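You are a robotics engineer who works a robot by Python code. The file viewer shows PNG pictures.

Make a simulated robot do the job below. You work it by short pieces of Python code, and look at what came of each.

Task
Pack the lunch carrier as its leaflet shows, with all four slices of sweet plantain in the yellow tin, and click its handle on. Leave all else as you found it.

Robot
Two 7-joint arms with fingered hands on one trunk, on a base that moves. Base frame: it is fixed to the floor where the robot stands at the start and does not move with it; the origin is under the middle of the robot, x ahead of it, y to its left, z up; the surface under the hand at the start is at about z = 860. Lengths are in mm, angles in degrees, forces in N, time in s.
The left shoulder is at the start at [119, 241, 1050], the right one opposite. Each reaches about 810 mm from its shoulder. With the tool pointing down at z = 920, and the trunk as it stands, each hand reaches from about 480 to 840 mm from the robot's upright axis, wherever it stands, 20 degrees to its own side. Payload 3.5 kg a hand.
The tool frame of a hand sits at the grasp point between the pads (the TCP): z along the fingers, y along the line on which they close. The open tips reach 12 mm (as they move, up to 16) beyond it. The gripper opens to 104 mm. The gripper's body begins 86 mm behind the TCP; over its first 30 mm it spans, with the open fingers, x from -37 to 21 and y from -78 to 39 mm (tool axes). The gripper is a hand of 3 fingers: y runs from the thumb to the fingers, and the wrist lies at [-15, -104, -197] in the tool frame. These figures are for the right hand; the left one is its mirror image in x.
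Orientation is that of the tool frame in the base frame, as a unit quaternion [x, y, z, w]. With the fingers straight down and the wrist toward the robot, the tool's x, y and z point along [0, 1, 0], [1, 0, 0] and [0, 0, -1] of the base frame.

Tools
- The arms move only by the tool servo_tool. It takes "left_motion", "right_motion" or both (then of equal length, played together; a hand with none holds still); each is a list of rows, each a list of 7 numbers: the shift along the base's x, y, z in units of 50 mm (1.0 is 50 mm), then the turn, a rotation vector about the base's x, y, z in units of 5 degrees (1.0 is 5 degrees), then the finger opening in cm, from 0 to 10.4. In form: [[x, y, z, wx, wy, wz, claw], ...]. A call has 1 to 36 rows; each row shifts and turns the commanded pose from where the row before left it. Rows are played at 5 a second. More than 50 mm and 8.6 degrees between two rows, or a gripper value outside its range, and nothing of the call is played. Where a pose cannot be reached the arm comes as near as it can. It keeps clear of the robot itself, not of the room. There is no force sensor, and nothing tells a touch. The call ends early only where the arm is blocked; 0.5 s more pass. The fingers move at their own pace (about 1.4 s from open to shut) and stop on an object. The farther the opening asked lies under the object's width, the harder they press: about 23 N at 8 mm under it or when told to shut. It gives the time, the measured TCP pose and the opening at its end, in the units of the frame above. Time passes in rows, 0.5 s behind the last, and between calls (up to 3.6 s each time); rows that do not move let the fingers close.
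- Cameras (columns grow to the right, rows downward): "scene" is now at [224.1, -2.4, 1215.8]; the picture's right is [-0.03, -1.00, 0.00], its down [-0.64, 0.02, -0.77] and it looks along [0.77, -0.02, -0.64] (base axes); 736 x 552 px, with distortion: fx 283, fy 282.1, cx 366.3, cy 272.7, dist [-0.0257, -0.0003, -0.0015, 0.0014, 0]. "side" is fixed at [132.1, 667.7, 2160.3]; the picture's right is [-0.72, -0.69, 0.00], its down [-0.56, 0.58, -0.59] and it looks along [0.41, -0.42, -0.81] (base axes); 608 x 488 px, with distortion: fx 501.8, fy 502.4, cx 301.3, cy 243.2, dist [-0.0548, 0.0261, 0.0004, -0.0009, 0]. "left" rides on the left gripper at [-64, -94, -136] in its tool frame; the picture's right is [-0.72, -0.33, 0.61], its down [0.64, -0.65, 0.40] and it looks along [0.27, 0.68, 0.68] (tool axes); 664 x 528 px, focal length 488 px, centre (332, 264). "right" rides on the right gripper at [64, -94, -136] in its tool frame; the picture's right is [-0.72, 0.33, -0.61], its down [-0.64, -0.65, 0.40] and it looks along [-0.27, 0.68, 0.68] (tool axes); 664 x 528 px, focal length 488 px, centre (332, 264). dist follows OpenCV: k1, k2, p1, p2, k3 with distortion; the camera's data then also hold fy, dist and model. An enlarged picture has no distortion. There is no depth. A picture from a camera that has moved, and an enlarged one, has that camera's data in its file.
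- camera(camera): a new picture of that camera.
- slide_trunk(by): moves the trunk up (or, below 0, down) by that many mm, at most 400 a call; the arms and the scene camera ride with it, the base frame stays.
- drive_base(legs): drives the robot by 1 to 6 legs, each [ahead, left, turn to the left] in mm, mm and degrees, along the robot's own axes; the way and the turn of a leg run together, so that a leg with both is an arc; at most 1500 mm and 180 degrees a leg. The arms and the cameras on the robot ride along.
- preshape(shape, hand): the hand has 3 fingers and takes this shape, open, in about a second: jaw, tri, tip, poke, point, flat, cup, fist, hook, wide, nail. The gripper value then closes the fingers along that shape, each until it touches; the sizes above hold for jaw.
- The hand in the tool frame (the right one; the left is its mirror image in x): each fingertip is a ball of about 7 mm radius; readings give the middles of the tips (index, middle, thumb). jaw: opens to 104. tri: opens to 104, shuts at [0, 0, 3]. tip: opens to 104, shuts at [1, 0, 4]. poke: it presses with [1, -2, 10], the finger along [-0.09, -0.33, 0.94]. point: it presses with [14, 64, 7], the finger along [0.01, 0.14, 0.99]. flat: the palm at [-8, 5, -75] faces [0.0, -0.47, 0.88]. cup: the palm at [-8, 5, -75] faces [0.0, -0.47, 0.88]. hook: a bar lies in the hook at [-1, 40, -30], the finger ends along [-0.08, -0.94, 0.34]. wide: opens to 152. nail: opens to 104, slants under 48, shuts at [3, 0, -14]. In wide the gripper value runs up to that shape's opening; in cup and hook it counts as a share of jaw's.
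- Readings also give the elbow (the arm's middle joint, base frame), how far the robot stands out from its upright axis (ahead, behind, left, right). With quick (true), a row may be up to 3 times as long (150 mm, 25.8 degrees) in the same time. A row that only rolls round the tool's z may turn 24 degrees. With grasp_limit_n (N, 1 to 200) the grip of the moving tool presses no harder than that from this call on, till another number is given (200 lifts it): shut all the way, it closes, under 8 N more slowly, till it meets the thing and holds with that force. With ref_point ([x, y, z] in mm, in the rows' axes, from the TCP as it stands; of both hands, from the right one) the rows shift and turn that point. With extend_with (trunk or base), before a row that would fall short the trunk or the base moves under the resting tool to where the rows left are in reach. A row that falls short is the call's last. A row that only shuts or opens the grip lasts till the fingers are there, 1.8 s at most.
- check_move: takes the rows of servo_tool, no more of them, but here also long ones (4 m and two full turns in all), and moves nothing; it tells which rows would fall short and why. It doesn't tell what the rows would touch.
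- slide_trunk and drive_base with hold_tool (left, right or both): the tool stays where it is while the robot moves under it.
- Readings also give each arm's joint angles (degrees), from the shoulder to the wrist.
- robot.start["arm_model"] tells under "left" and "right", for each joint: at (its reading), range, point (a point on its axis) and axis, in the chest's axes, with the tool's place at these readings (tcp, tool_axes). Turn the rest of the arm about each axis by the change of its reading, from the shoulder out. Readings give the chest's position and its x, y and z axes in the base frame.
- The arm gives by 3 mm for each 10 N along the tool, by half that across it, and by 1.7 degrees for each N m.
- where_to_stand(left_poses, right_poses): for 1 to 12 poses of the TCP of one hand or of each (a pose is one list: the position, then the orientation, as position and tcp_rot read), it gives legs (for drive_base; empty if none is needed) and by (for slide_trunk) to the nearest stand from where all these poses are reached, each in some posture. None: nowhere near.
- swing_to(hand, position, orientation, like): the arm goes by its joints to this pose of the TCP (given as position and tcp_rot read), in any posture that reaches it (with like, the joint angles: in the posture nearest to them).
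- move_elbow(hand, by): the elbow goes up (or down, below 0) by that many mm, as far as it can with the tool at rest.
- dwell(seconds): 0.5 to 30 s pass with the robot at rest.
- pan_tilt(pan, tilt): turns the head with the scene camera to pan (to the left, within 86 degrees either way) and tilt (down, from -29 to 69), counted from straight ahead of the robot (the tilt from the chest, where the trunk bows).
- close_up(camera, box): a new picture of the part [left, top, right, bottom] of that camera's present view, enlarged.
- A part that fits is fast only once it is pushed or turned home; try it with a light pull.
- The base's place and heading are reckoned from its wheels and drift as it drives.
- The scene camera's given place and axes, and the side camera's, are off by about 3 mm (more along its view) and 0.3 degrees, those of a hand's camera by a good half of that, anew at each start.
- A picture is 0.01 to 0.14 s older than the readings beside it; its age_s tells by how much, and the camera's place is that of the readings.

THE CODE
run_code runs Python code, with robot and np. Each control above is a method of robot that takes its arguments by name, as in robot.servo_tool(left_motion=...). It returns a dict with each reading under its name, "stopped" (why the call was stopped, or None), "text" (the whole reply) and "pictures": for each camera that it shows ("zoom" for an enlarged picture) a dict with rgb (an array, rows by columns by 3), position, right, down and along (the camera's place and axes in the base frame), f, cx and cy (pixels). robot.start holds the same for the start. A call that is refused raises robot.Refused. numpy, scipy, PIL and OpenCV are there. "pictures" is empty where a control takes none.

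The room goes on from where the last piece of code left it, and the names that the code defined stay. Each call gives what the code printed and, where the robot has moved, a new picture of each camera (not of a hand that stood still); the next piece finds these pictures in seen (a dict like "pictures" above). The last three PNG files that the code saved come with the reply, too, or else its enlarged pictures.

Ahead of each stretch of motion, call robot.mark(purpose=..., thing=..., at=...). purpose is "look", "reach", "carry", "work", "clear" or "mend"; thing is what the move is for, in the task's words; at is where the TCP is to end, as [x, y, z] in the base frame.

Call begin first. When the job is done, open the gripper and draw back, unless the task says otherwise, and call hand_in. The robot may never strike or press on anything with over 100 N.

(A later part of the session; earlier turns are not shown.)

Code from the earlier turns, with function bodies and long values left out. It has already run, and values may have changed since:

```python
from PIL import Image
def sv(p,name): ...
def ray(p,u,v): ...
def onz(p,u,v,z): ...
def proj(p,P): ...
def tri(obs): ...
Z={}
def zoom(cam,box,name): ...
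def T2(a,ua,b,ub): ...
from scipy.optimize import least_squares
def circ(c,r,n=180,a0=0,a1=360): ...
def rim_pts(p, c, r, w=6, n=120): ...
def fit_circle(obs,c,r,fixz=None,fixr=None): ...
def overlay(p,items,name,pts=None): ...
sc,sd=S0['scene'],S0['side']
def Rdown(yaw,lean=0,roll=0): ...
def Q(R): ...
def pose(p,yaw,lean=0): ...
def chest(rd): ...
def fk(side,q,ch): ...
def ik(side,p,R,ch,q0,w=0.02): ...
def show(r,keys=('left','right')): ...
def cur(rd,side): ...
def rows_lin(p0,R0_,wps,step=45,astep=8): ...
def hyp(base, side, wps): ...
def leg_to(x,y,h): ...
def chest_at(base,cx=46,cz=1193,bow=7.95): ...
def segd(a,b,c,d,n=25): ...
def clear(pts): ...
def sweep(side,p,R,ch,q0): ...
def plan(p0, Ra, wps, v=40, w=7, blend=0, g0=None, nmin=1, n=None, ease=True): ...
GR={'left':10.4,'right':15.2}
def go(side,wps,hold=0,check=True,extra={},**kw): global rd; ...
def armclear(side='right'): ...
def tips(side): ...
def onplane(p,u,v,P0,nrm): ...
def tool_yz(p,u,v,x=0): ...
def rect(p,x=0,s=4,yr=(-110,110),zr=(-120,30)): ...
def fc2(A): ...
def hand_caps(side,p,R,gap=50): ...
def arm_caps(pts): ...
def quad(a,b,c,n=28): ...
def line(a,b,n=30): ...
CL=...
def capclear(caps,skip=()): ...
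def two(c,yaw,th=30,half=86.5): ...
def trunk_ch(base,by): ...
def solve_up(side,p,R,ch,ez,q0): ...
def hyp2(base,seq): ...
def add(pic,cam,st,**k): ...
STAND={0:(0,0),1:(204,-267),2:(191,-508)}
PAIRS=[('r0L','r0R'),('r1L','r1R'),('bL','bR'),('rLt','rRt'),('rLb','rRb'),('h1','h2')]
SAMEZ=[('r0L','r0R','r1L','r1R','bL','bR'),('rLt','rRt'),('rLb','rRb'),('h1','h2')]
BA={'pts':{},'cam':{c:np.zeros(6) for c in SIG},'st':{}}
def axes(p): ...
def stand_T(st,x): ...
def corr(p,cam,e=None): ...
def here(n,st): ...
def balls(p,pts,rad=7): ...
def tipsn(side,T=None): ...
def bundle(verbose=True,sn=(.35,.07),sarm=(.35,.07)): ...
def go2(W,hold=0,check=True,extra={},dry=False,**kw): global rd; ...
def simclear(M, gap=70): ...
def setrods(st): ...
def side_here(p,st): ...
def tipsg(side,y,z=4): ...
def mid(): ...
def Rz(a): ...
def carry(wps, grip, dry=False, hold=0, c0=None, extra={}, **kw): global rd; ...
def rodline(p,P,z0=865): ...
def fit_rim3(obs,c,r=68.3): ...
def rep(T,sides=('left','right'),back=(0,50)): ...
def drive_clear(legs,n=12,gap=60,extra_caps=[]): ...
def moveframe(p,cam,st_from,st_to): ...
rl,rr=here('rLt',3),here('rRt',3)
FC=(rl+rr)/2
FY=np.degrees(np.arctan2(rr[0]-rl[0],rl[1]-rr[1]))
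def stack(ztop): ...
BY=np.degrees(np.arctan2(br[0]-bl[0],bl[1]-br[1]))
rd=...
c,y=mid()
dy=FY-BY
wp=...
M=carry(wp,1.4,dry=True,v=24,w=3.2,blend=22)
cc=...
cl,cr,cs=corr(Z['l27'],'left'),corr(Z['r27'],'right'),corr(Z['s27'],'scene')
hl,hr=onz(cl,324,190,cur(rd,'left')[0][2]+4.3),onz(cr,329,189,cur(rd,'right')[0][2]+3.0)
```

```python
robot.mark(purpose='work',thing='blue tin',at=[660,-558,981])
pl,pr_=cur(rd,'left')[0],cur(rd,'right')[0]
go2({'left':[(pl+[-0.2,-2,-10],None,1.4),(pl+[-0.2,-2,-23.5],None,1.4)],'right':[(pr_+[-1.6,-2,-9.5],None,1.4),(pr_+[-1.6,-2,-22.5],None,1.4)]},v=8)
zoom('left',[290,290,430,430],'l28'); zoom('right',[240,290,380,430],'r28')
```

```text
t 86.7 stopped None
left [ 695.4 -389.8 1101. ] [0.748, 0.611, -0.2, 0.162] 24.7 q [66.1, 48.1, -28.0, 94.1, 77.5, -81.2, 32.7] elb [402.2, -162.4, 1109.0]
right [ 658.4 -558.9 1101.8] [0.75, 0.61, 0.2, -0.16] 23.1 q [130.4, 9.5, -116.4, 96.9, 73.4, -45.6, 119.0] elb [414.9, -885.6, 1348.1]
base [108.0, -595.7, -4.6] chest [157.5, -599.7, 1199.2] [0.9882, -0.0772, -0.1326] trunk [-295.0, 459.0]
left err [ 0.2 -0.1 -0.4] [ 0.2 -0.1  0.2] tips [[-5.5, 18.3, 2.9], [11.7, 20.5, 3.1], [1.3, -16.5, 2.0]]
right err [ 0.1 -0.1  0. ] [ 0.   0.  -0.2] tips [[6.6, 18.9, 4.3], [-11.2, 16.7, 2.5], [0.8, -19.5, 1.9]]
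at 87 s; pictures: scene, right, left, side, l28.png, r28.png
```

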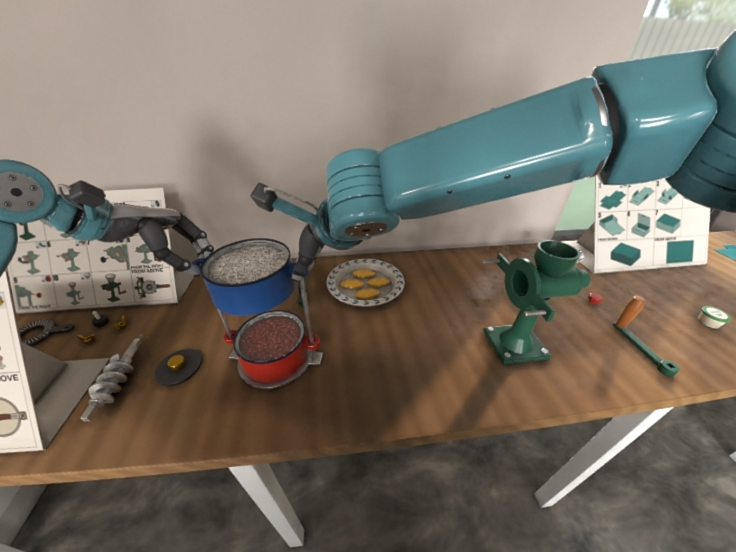

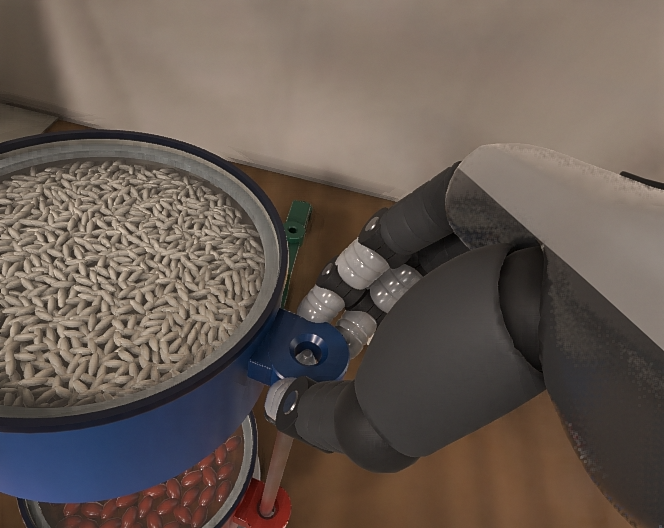

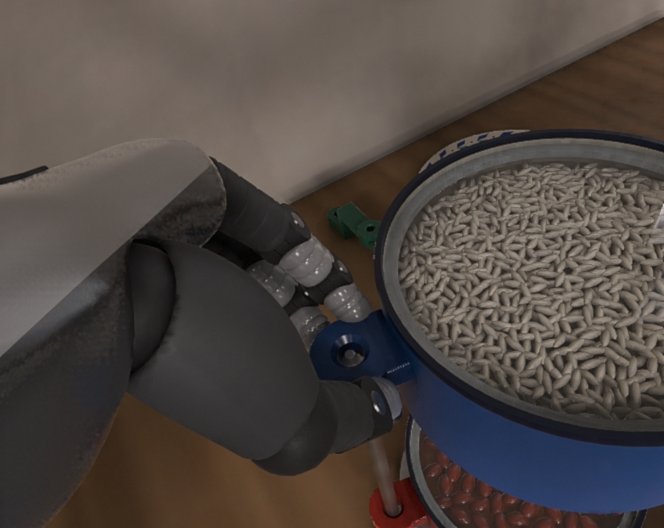

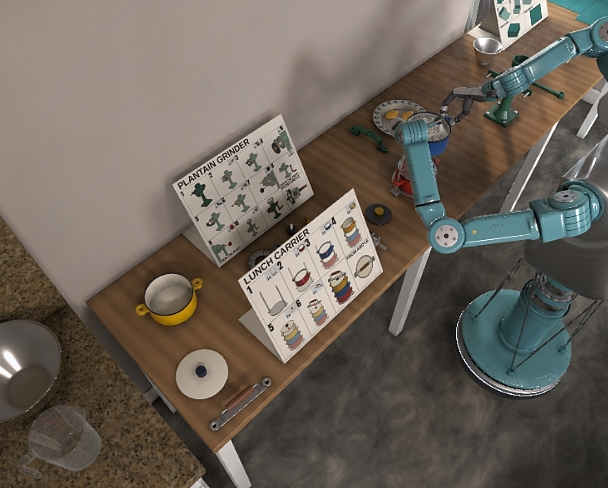

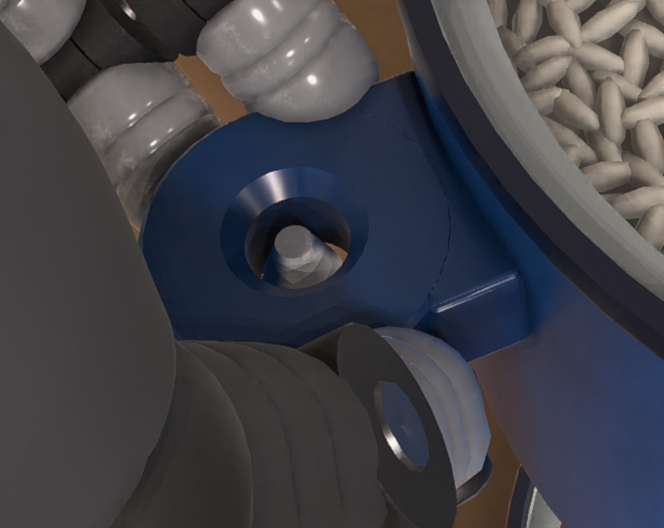

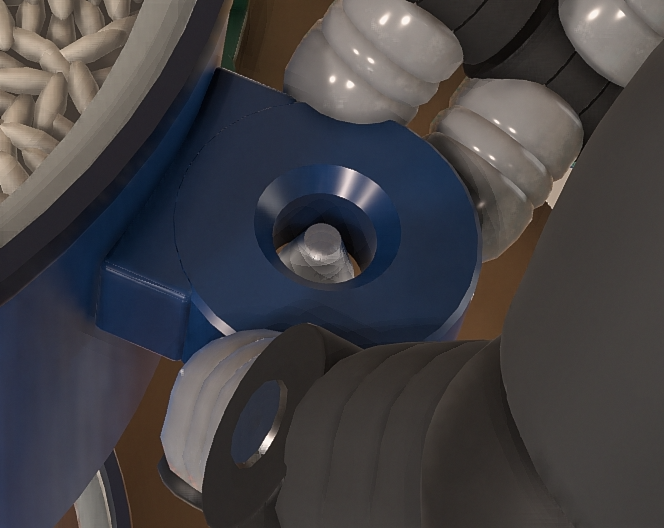

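```python
pl,pr_=cur(rd,'left')[0],cur(rd,'right')[0]
W={'left':[([pl[0],pl[1],979.5],None,1.4)],'right':[([pr_[0],pr_[1],980.5],None,1.4)]}
simclear(go2(W,v=14,dry=True),30)
go2(W,v=14)
zoom('scene',[190,250,350,400],'s29'); zoom('side',[375,125,455,210],'d29')
cs=corr(Z['s29'],'scene'); xx=np.array([678,-474,996,68.4])
for w in (8,4): pts=rim_pts(cs,xx[:3],xx[3],w=w); xx,e=fit_circle([(cs,pts)],xx[:3],xx[3],fixr=68.4)
print('blue rim',xx,e,len(pts))
```

```text
left {'rodL': 8, 'rodR': 152, 'leaf1': 111, 'leaf2': 252, 'grinder': 538, 'wall': 330, 'pins': 505, 'stack': 34} q [ 49.  49. -29.  95.  73. -67.  27.] elbow [ 370. -156. 1058.]
right {'rodL': 154, 'rodR': 8, 'leaf1': 429, 'leaf2': 429, 'grinder': 183, 'wall': 371, 'pins': 190, 'stack': 36} q [ 116.    7. -122.   98.   50.  -45.  135.] elbow [ 448. -876. 1279.]
t 89.3 stopped None
left [ 695.4 -390.1  981.9] [0.749, 0.61, -0.199, 0.166] 23.9 q [49.0, 48.5, -28.2, 94.3, 73.6, -66.2, 25.8] elb [371.1, -158.5, 1062.1]
right [ 659.6 -560.1  981.1] [0.749, 0.611, 0.201, -0.159] 23.1 q [110.7, 9.6, -116.0, 97.0, 48.4, -49.0, 129.6] elb [450.3, -888.9, 1259.1]
base [108.0, -595.7, -4.6] chest [156.1, -600.0, 1200.8] [0.9884, -0.0772, -0.1308] trunk [-295.0, 459.0]
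left err [ 0.  -0.3  2.4] [-0.3 -0.4 -0. ] tips [[-4.8, 18.3, 2.4], [11.8, 18.2, 3.5], [0.3, -17.8, 2.3]]
right err [ 1.2 -1.2  0.6] [-0.  -0.2  0.1] tips [[6.6, 18.9, 4.3], [-11.2, 16.7, 2.5], [0.8, -19.5, 1.9]]
blue rim [ 656.4 -483.1 1013.8   68.4] 0.4057761420950641 67
at 89 s; pictures: scene, right, left, side, s29.png, d29.png
```

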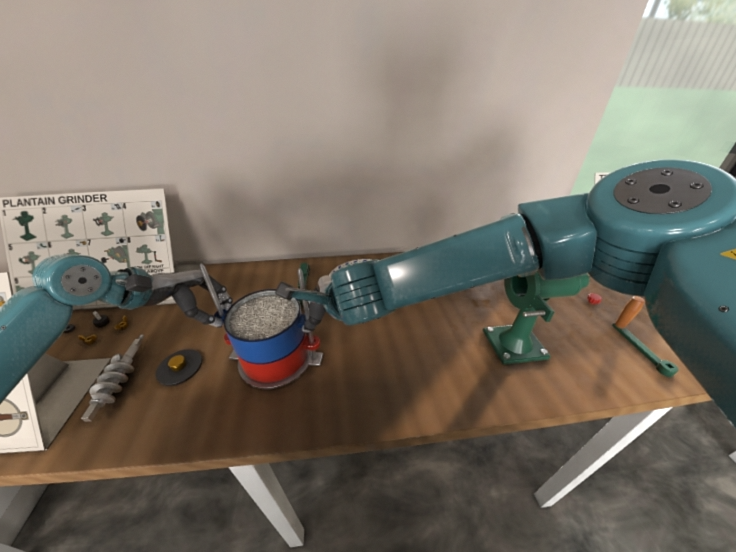

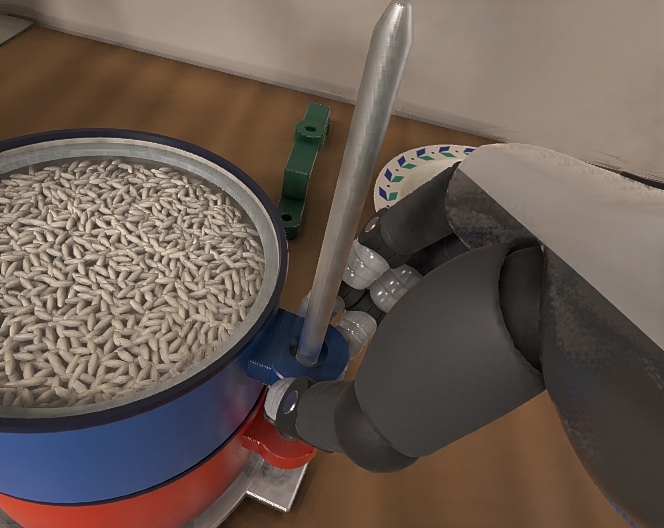

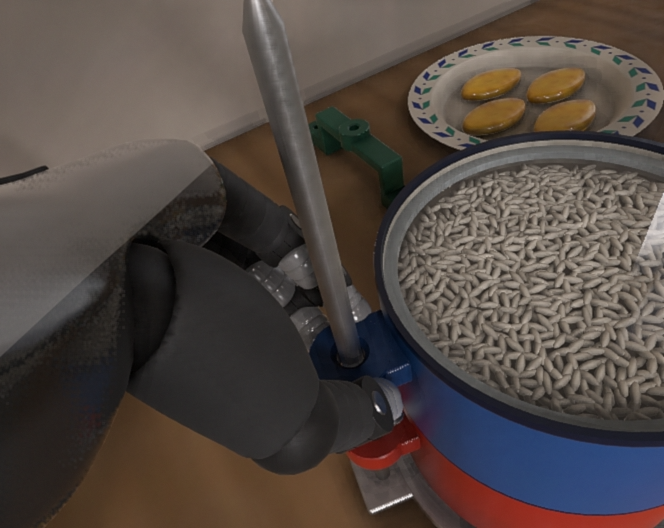

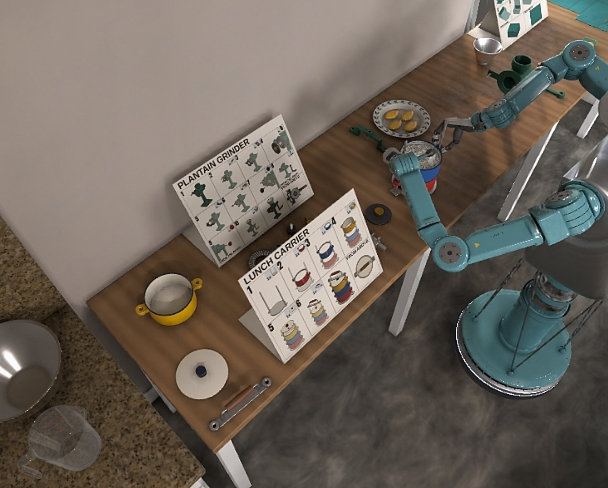

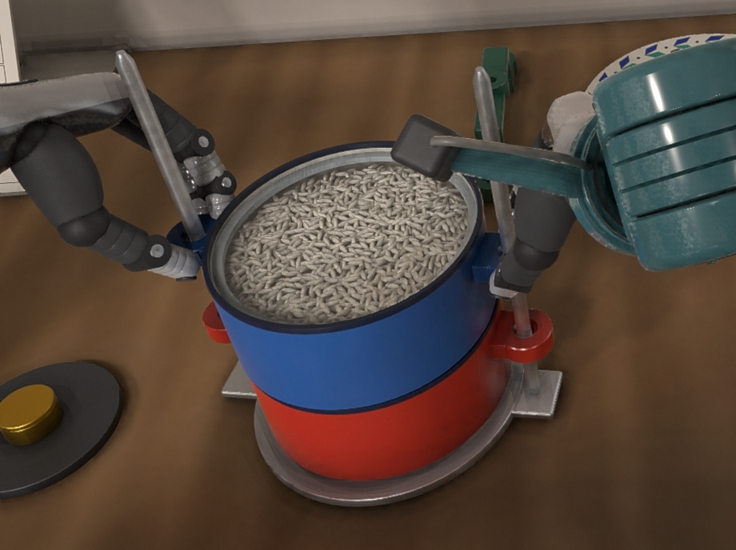

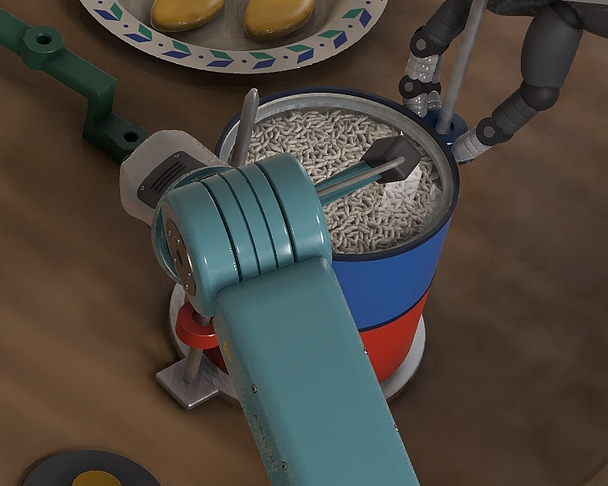

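```python
dy_=moveframe(Z['d_yel'],'side',0,3); yl,yr=onz(dy_,115,316,915),onz(dy_,482,145,915); YC=(yl+yr)/2; YY=np.degrees(np.arctan2(yr[0]-yl[0],yl[1]-yr[1])); print(yl,yr,np.linalg.norm(yl-yr),YC,YY)
print([ (n,here(n,3)) for n in('h1','h2','knob')])
sd3=moveframe(sd,'side',0,3); sc0=moveframe(sc,'scene',0,3)
print('leaf TR',tri([(sc0,430,119),(sd3,354,188)]),'TL',onz(sd3,237,280,1126),'BL',onz(sd3,285,364,860),'BR',onz(sd3,379,273,860))
print('leaf2 TL',tri([(sc0,264,89),(sd3,171,184)]),'BL',onz(sd3,219,267,860))
print('jug',onz(sd3,66,440,1020),onz(sd3,66,440,1080),'bowl',onz(sd3,20,370,1020),'counter corner',onz(sd3,205,470,910),onz(sd3,205,470,860))
zoom('side',[0,300,240,488],'d30')
```

```text
[931.7 488.3 915. ] [882.9 323.5 915. ] 171.93960039691655 [907.3 405.9 915. ] -16.503651020034926
[('h1', array([552.3, 553.8, 871.6])), ('h2', array([537.8, 382.4, 871.5])), ('knob', array([682.3, 484.9, 887. ]))]
leaf TR (array([ 676.9, -109.3, 1126.8]), [0.6, 0.6]) TL [ 692.3  310.6 1126. ] BL [540.8 311.1 860. ] BR [536.5 -95.1 860. ]
leaf2 TL (array([1058.5,  225.7, 1126. ]), [0.4, 0.4]) BL [909.7 226.2 860. ]
jug [ 717.9  815.1 1020. ] [ 687.5  807.1 1080. ] bowl [ 941.6  805.  1020. ] counter corner [477.8 639.7 910. ] [491.3 638.8 860. ]
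at 89 s; pictures: d30.png
```

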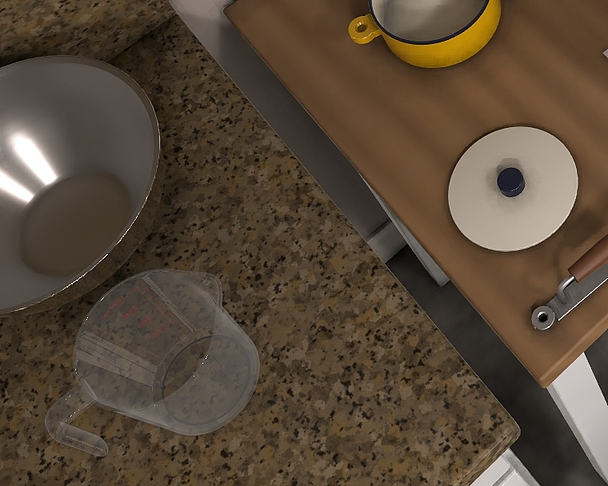

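```python
stack(997)
CL['leaf1']=(quad((536,-100,860),(544,315,860),(678,-111,1127)),4); CL['leaf2']=(quad((891,-190,860),(909,226,860),(1045,-194,1126)),4)
CL['jug']=(line((720,810,910),(720,810,1060)),75)
robot.mark(purpose='clear',thing='blue tin',at=[630,-335,1190])
rd=robot.servo_tool(left_motion=[[0,0,0.04,0,0,0,5.2]],right_motion=[[0,0,0.02,0,0,0,5.2]]); GR.update(left=5.2,right=5.2)
(pl,Rl),(pr_,Rr)=cur(rd,'left'),cur(rd,'right')
W={'left':[(pl-Rl[:,2]*45+Rz(FY)@[0,25,0],Rl,5.2),([680,-325,1120],Rdown(-16,3,-15),5.2),([640,-335,1192],Rdown(-18,6,0),5.0)],
   'right':[(pr_-Rr[:,2]*45+Rz(FY)@[0,-25,0],Rr,5.2),([645,-680,1110],Rdown(-8,0,15),5.2),([615,-770,1190],Rdown(-5,0,0),5.2)]}
M=go2(W,dry=True,blend=25,v=35); simclear(M,52)
go2(W,blend=25,v=35)
L=leg_to(172,200,0); print(L); drive_clear([L],n=40)
```

```text
left {'rodL': 18, 'rodR': 161, 'leaf1': 83, 'leaf2': 236, 'grinder': 546, 'wall': 318, 'pins': 512, 'stack': 9, 'jug': 872} q [  82.   54.  -31.  109.   71. -100.   26.] elbow [ 399. -140. 1172.]
right {'rodL': 166, 'rodR': 19, 'leaf1': 439, 'leaf2': 434, 'grinder': 164, 'wall': 367, 'pins': 174, 'stack': 11, 'jug': 1287} q [ 144.   33. -113.  103.   93.  -71.   69.] elbow [ 339. -998. 1383.]
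t 93.3 stopped None
left [ 640.2 -336.5 1192.4] [0.806, 0.589, 0.033, 0.042] 50.6 q [81.9, 54.3, -30.6, 108.9, 70.8, -100.0, 26.1] elb [400.8, -139.9, 1170.8]
right [ 613.2 -772.7 1190.5] [0.738, 0.674, 0.001, -0.002] 49.8 q [145.4, 32.8, -115.0, 103.7, 94.8, -69.7, 68.7] elb [334.8, -997.7, 1388.6]
base [108.0, -595.7, -4.6] chest [156.2, -600.1, 1200.5] [0.9884, -0.0772, -0.131] trunk [-295.0, 459.0]
left err [ 0.2 -1.5  0.4] [ 0.2 -0.2  0.3] tips [[-6.0, 32.3, 4.3], [10.9, 32.0, 4.3], [0.0, -32.5, 3.0]]
right err [-1.8 -2.7  0.5] [ 0.2  0.1 -0.2] tips [[6.1, 33.1, 3.8], [-11.1, 32.8, 4.3], [-0.1, -34.5, 2.7]]
[32.02417404146913, 797.8416748072002, 4.6]
{'rodL': 72, 'rodR': 74, 'leaf1': 53, 'leaf2': 302, 'grinder': 206, 'wall': 339, 'pins': 204, 'stack': 179, 'jug': 208} [172. 200.   0.]
at 93 s; pictures: scene, right, left, side
```

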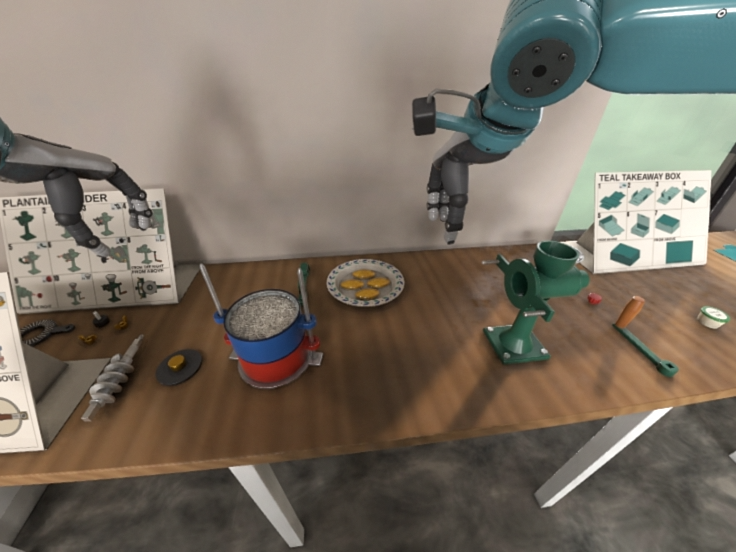

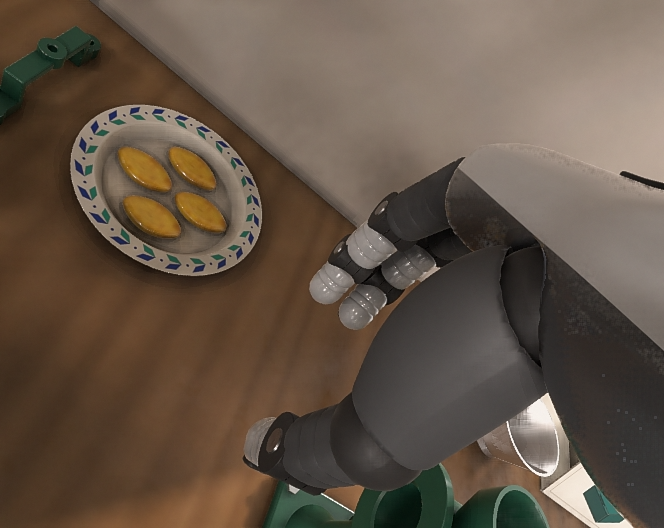

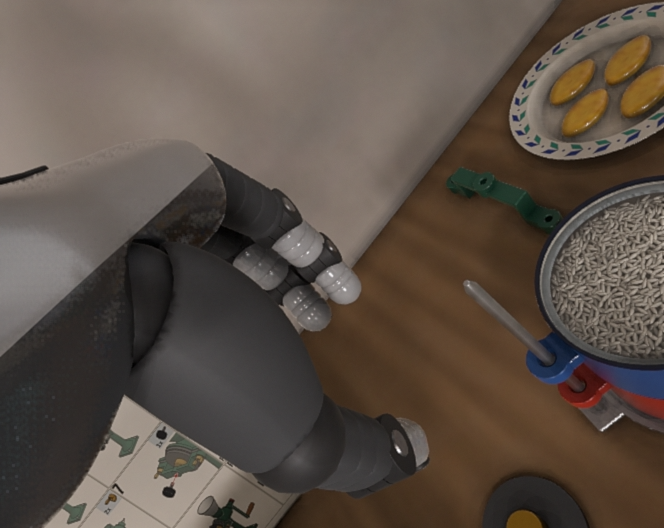

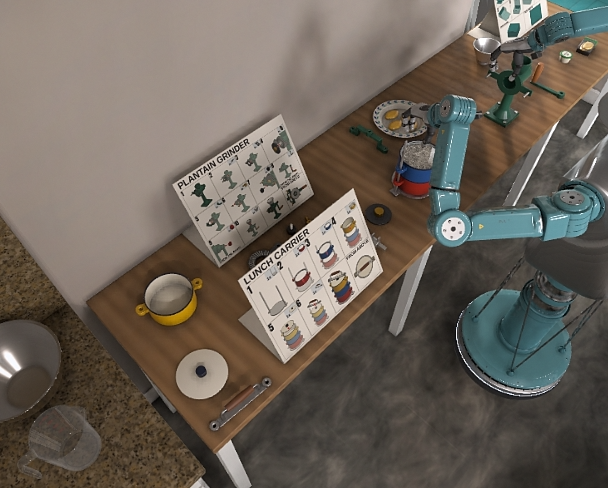

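```python
zoom('right',[60,95,275,285],'r31'); zoom('left',[500,0,664,170],'l31'); zoom('scene',[190,245,420,395],'s31')
robot.mark(purpose='reach',thing='yellow tin',at=[841,425,900])
rd=robot.drive_base(legs=[leg_to(172,250,0)]); show(rd)
```

```text
t 97.7 stopped None
left [ 707.4  519.3 1193.7] [0.791, 0.609, 0.033, 0.042] 50.6 q [81.9, 54.3, -30.6, 108.7, 70.8, -100.0, 26.0] elb [455.2, 703.6, 1171.8]
right [ 703.    82.1 1190.1] [0.721, 0.693, 0.001, -0.003] 49.8 q [145.4, 32.7, -115.0, 103.6, 94.8, -69.7, 68.8] elb [434.7, -156.8, 1390.2]
base [188.1, 234.7, -1.8] chest [235.7, 231.7, 1202.1] [0.9909, -0.029, -0.1311] trunk [-296.0, 459.0]
at 98 s; pictures: scene, right, left, side, r31.png, l31.png, s31.png
```

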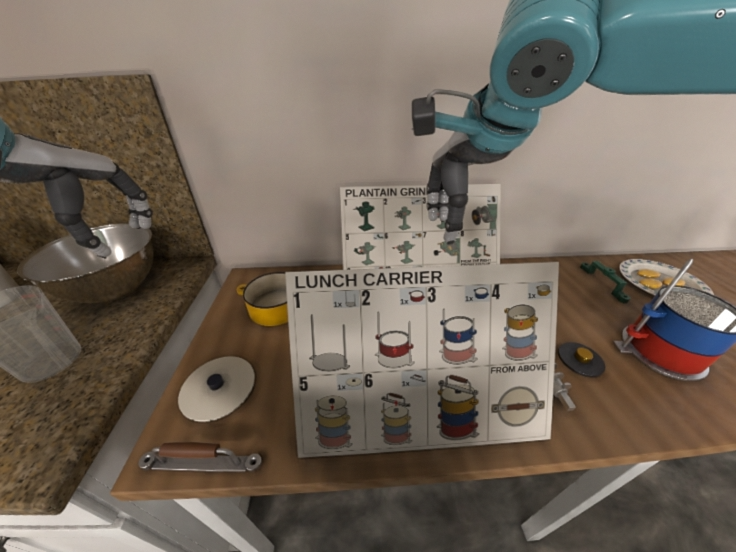

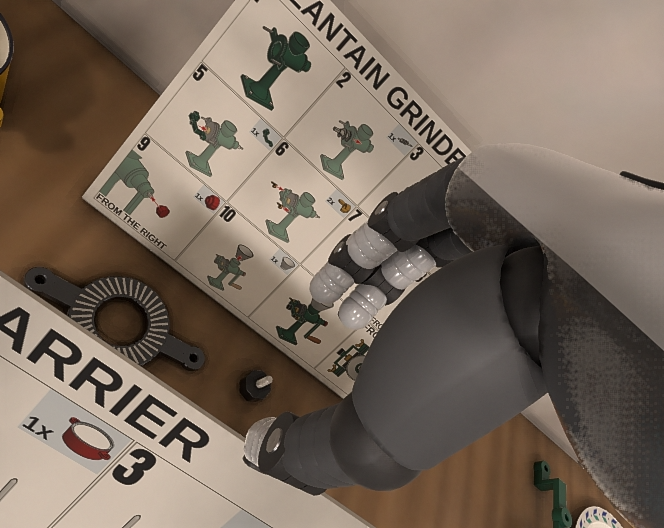

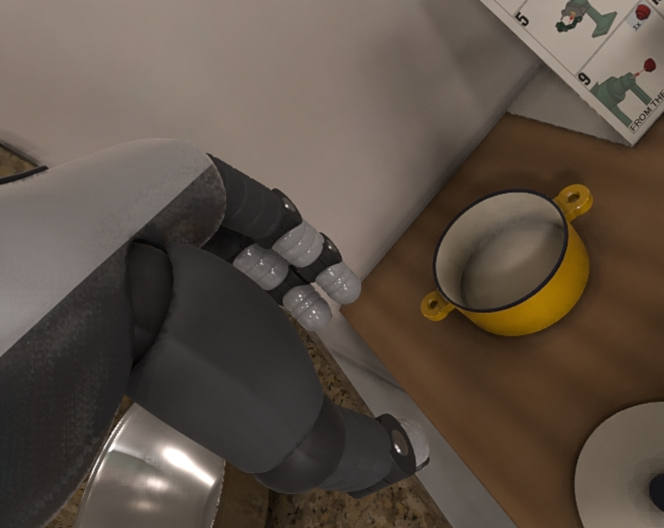

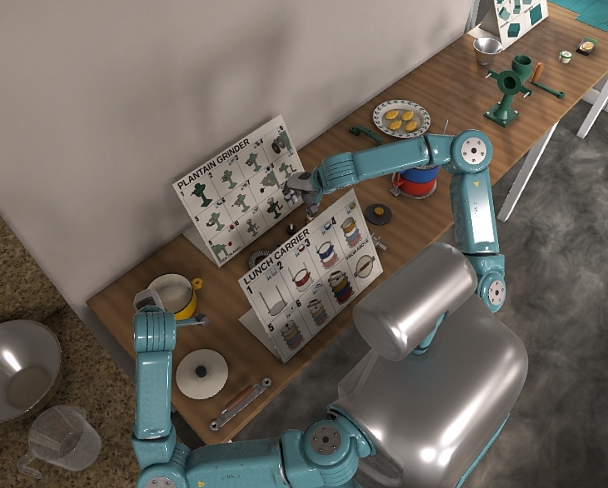

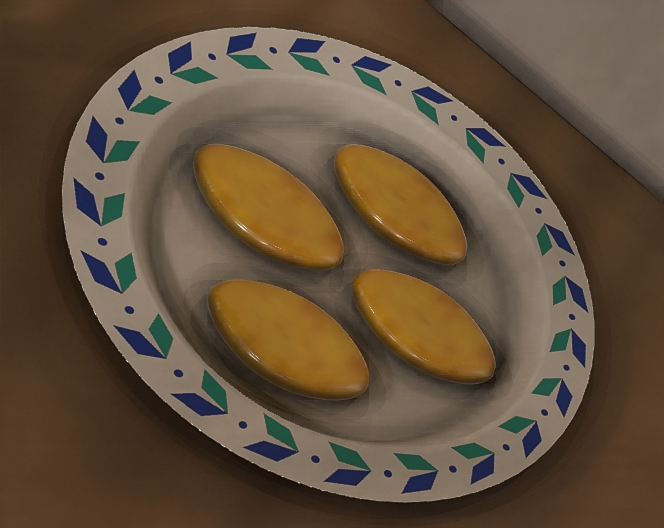

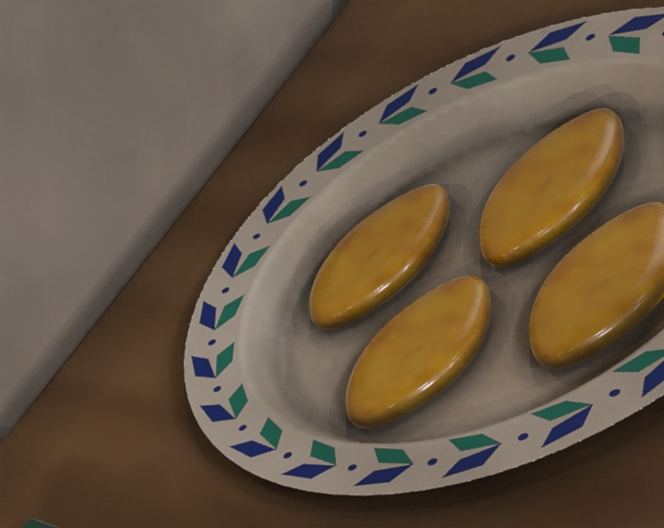

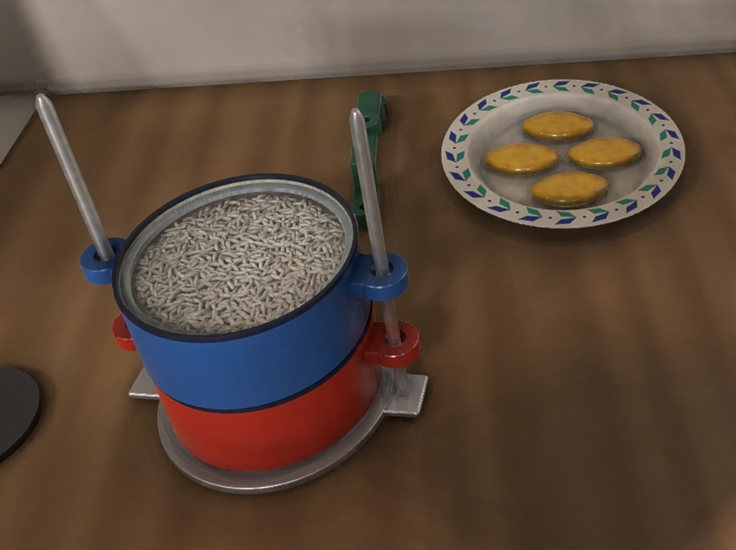

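```python
zoom('left',[410,170,610,350],'l32'); zoom('scene',[125,340,285,490],'s32'); zoom('scene',[280,255,565,465],'s32l')
```

```text
at 98 s; pictures: l32.png, s32.png, s32l.png
```

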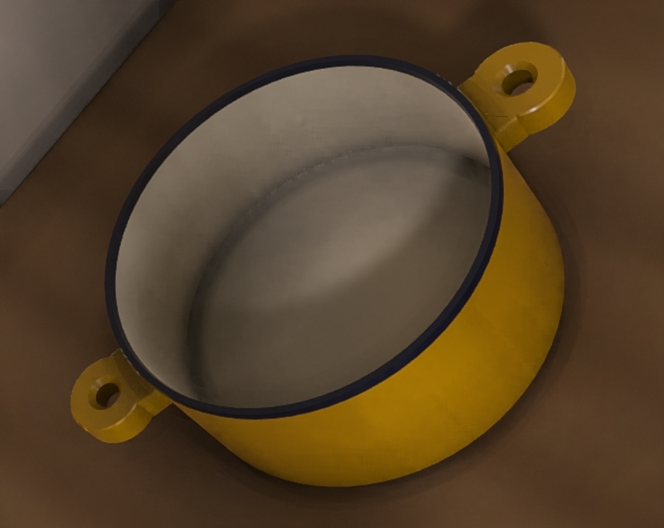

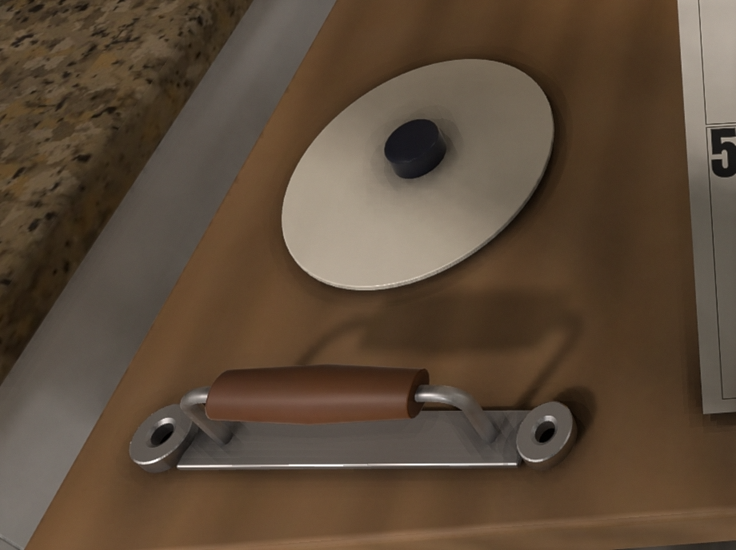

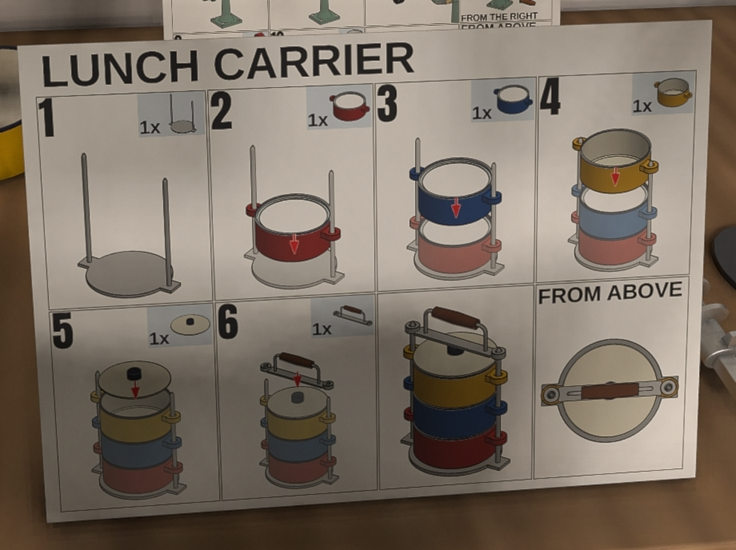

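```python
STAND[4]=(188,235)
add('l32','left',4,yL=(105,393),yR=(519,79)); add('d_yel','side',0,yL=(115,316),yR=(482,145)); add('s32','scene',4,h1=(163,432),h2=(545,429),knob=(412,141))
PAIRS.append(('yL','yR')); SAMEZ[0]=SAMEZ[0]+('yL','yR')
bundle(sn=(.6,.12),sarm=(.7,.12))
yl,yr=here('yL',4),here('yR',4); YC=(yl+yr)/2; YY=np.degrees(np.arctan2(yr[0]-yl[0],yl[1]-yr[1])); print(yl,yr,YC,YY,[(n,here(n,4)) for n in('h1','h2','knob')])
cl=corr(Z['l32'],'left'); xx=np.r_[YC[:2],926.6,68.4]
for w in (6,4): pts=rim_pts(cl,xx[:3],xx[3],w=w); xx,e=fit_circle([(cl,pts)],xx[:3],xx[3],fixz=926.6)
print(xx,e,len(pts))
cs=corr(seen['scene'],'scene'); print('leaf TL',onz(cs,286,272,1126.8),'BL',onz(cs,298,457,860))
CL0=dict(CL)
def shiftCL(a,b):
    R1,t1=stand_T(a,BA['st'][a]); R2,t2=stand_T(b,BA['st'][b])
    for k,(P,r) in list(CL.items()): CL[k]=((P@R1.T+t1-t2)@R2,r)
shiftCL(3,4)
LEAN=13; f_=Rz(YY)@[1,0,0]; u_=Rz(YY)@[0,1,0]
Ry=Rdown(YY,LEAN); tipP=np.array([YC[0],YC[1],898.5])-68.3*f_-1.3*u_; pg=tipP-Ry[:,2]*3.5
wp=[(pg+[-25,15,150],Ry,4.6),(pg+[0,0,62],Ry,4.6)]
M=go2({'left':wp},dry=True,blend=30,v=35); simclear(M,46); print(capclear(hand_caps('left',pg,Ry,46)),pg)
robot.mark(purpose='reach',thing='yellow tin',at=pg.round().tolist())
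go('left',wp,blend=30,v=35)
```

```text
cost 210.1 rms 0.88 spacing 171.8 bad [('s2_frame', 'gf', [2.7, -0.3]), ('l32', 'yL', [5.3, -1.0]), ('l32', 'yR', [3.1, 1.0]), ('d_yel', 'yR', [0.7, 5.6])]
known [[0.6, 0.8], [-0.2, 1.5], [0.6, 0.7], [0.6, 0.5], [-0.7, 0.8], [0.3, 1.4], [1.9, -0.9], [1.4, 0.0], [-0.5, -0.1], [0.4, 0.2], [0.4, -0.9], [-0.2, -0.2], [-0.6, -0.0], [-0.2, 0.1], [-0.4, 0.3], [-0.9, 0.1], [-0.7, -0.7], [0.4, 0.5]]
{'scene': [0.01, 3.17, 1.56, 0.36, -0.44, -0.18], 'side': [-0.06, 1.16, 2.91, -0.06, -0.05, 0.02], 'left': [-1.18, 0.35, 0.03, -0.09, -0.09, 0.09], 'right': [0.72, 0.49, -2.34, -0.04, 0.0, -0.02]} {1: [-0.54, 2.42, 0.53], 2: [1.25, 4.12, 0.55], 3: [1.89, 2.46, 0.44], 4: [-10.02, -1.97, 0.64]}
[935.1 489.2 915.6] [875.7 330.3 928.2] [905.4 409.7 921.9] -20.509762297710083 [('h1', array([556.8, 555.9, 871.9])), ('h2', array([542.2, 384.8, 871.9])), ('knob', array([686.6, 486.8, 887.5]))]
[911.5 407.3 926.6  68.8] 0.0731032562416658 105
leaf TL [ 693.9  310.4 1126.8] BL [548.  317.2 860. ]
left {'rodL': 775, 'rodR': 944, 'leaf1': 86, 'leaf2': 198, 'grinder': 1335, 'wall': 210, 'pins': 1306, 'stack': 770, 'jug': 146} q [ 59.  38. -43.  90.  45. -60.  17.] elbow [ 476.  636. 1061.]
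{'rodL': 775, 'rodR': 944, 'leaf1': 96, 'leaf2': 183, 'grinder': 1335, 'wall': 210, 'pins': 1306, 'stack': 766, 'jug': 196} [840.3 432.7 901.9]
t 100.7 stopped None
left [837.6 435.5 964.7] [0.816, 0.567, 0.063, 0.094] 46.3 q [58.1, 38.1, -41.8, 90.6, 45.0, -60.3, 16.8] elb [471.7, 641.8, 1055.6]
base [188.1, 235.1, -1.8] chest [236.0, 232.7, 1200.8] [0.991, -0.0289, -0.1309] trunk [-296.0, 459.0]
rows 10 target [840.3 432.7 963.9] tips [[-6.0, 31.0, 4.1], [11.8, 28.5, 4.4], [0.3, -31.2, 2.1]]
at 101 s; pictures: scene, left, side
```

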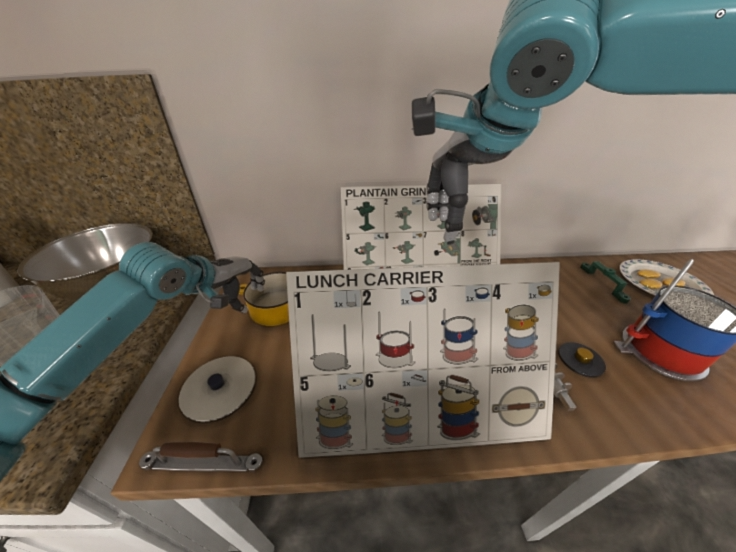

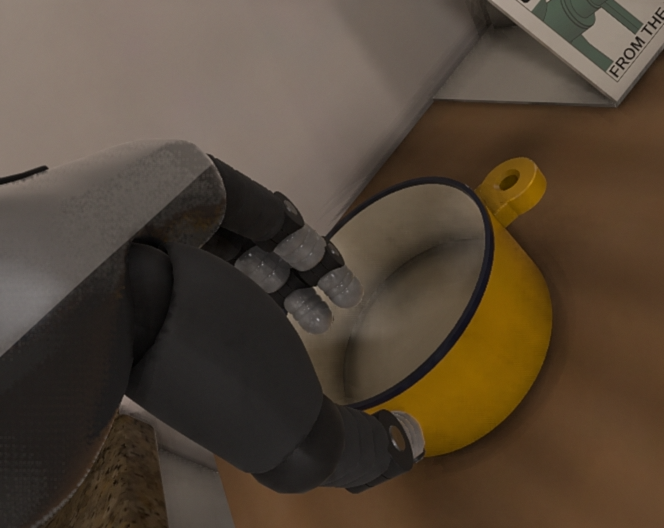

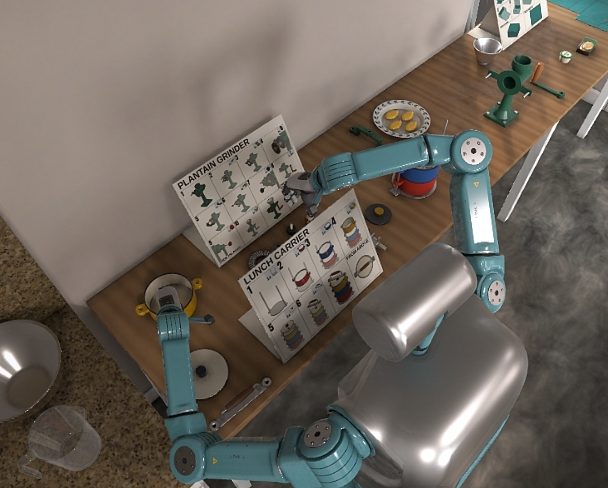

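```python
zoom('left',[330,140,580,420],'l33')
import inspect
_ls=least_squares
def least_squares(f,x0,**k):
    if k.get('max_nfev')==25: k['max_nfev']=80
    return _ls(f,x0,**k)
R4,t4=stand_T(4,BA['st'][4]); BA['st'][4]=np.array([-4,0,0.4])
BA['pts']['yL']=onz(corr(Z['d_yel'],'side'),115,316,915); BA['pts']['yR']=onz(corr(Z['d_yel'],'side'),482,145,915)
bundle(sn=(.6,.12),sarm=(.7,.12))
yl,yr=here('yL',4),here('yR',4); YC=(yl+yr)/2; YY=np.degrees(np.arctan2(yr[0]-yl[0],yl[1]-yr[1])); print(yl,yr,YC,YY,[(n,here(n,4)) for n in('h1','h2','knob')])
cl=corr(Z['l32'],'left'); print(onz(cl,105,393,915),onz(cl,519,79,915))
c2=corr(Z['l33'],'left'); print(proj(c2,yr))
obs=[]
for p in (cl,c2):
    xx=np.r_[YC[:2],926.6,68.4]
    for w in (6,4): pts=rim_pts(p,xx[:3],xx[3],w=w); xx,e=fit_circle([(p,pts)],xx[:3],xx[3],fixz=926.6)
    print(xx,e,len(pts)); obs.append((p,pts))
print(fit_circle(obs,xx[:3],68.4))
```

```text
cost 49.3 rms 0.61 spacing 172.1 bad [('s2_frame', 'gf', [2.5, -0.6])]
known [[0.4, 0.5], [-0.2, 1.3], [0.6, 0.4], [0.4, 0.3], [-0.1, 0.4], [0.6, 1.0], [1.7, -0.9], [1.2, -0.2], [-0.6, -0.1], [0.5, 0.1], [0.2, -1.1], [-0.3, -0.2], [-0.5, -0.1], [-0.4, 0.2], [-0.6, 0.2], [-1.1, -0.0], [-0.6, -1.1], [0.6, 0.1]]
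{'scene': [-1.17, 3.32, 2.86, 0.34, -0.35, -0.12], 'side': [-0.29, -0.21, 3.18, -0.12, -0.08, 0.19], 'left': [-1.3, 0.5, 3.19, -0.12, -0.07, -0.02], 'right': [0.86, 0.71, 0.25, -0.07, 0.03, -0.02]} {1: [-1.44, 3.15, 0.44], 2: [-0.21, 3.6, 0.51], 3: [-0.3, 3.16, 0.32], 4: [-9.88, -0.89, 0.52]}
[937.2 490.2 915.2] [887.8 325.3 915.2] [912.5 407.7 915.2] -16.686725389295248 [('h1', array([558.4, 556.8, 871.3])), ('h2', array([543.4, 385.5, 871.2])), ('knob', array([688.1, 487.5, 886.8]))]
[937.2 490.1 915. ] [887.7 324.9 915. ]
[[432.   76.8]]
[912.4 407.9 926.6  68.5] 0.061579071408530694 104
[911.6 407.5 926.6  67.9] 0.07374573059439626 54
(array([913.5, 407.6, 925.3,  68.7]), np.float64(0.06412224819089118))
at 101 s; pictures: l33.png
```

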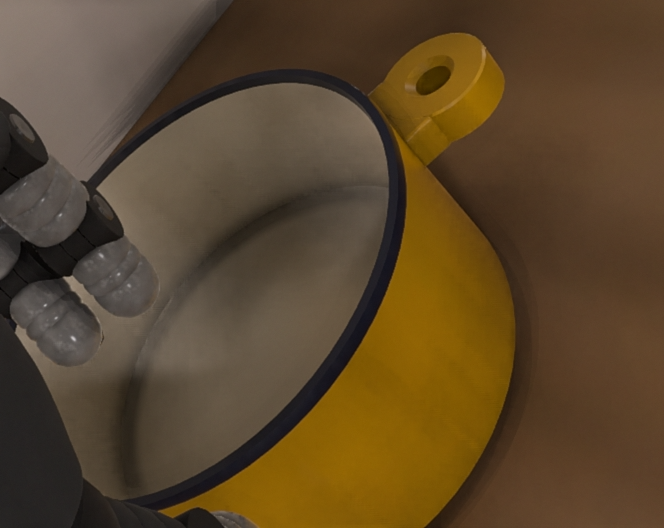

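```python
for k,(P,r) in CL0.items(): CL[k]=(P,r)
shiftCL(3,4)
YC=np.array([912.8,407.7,915]); f_=Rz(YY)@[1,0,0]; u_=Rz(YY)@[0,1,0]
Ry=Rdown(YY,LEAN); tipP=np.array([YC[0],YC[1],899])-68.3*f_-1.3*u_; pg=tipP-Ry[:,2]*3.2
go('left',[(pg+[0,0,35],Ry,4.2),(pg,Ry,3.0)],v=18,blend=10)
rd=robot.servo_tool(left_motion=[[0,0,0,0,0,0,0],[0,0,0,0,0,0,0]]); GR['left']=0; show(rd,('left',)); print(rd['left_fingertips'])
Z['l34']=robot.camera(camera='left')['pictures']['left']; G0=cur(rd,'left')
robot.mark(purpose='carry',thing='yellow tin',at=[611,-459,1035])
go('left',[(G0[0]+[0,0,35],None,0)],v=12)
Z['l35']=robot.camera(camera='left')['pictures']['left']
Image.fromarray(np.hstack([Z['l34']['rgb'],Z['l35']['rgb']])).save('a.png')
zoom('scene',[215,245,305,335],'s35'); zoom('side',[125,260,215,335],'d35')
```

```text
t 102.4 stopped None
left [848.4 423.4 901.1] [0.799, 0.591, 0.068, 0.088] 27.9 q [53.8, 33.2, -43.9, 84.3, 36.0, -54.2, 20.5] elb [469.2, 615.2, 1032.2]
base [188.1, 235.1, -1.8] chest [236.1, 232.7, 1200.8] [0.991, -0.0289, -0.1309] trunk [-296.0, 459.0]
rows 6 target [846.3 426.3 902.1] tips [[-5.8, 19.1, 3.2], [11.6, 21.9, 3.2], [-0.3, -18.2, 2.8]]
t 104.4 stopped None
left [848.4 423.9 900.6] [0.799, 0.592, 0.069, 0.087] 1.0 q [53.8, 33.3, -43.9, 84.3, 36.0, -54.2, 20.5] elb [469.1, 610.8, 1033.2]
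base [188.1, 235.1, -1.8] chest [236.1, 232.9, 1200.8] [0.991, -0.0289, -0.131] trunk [-296.0, 459.0]
[[-6.1, 5.3, 3.3], [10.2, 4.8, 3.3], [-1.6, -7.8, 1.8]]
t 105.8 stopped None
left [848.6 427.2 935. ] [0.799, 0.591, 0.068, 0.087] 1.1 q [57.4, 34.8, -44.0, 87.0, 38.6, -58.4, 21.2] elb [480.3, 622.7, 1049.9]
base [188.1, 235.1, -1.8] chest [236.4, 232.8, 1200.4] [0.9909, -0.0289, -0.1315] trunk [-296.0, 459.0]
rows 5 target [848.4 423.9 935.6] tips [[-5.3, 5.8, 2.4], [10.9, 5.7, 3.8], [0.5, -7.0, 2.1]]
at 106 s; pictures: scene, left, side, a.png, s35.png, d35.png
```

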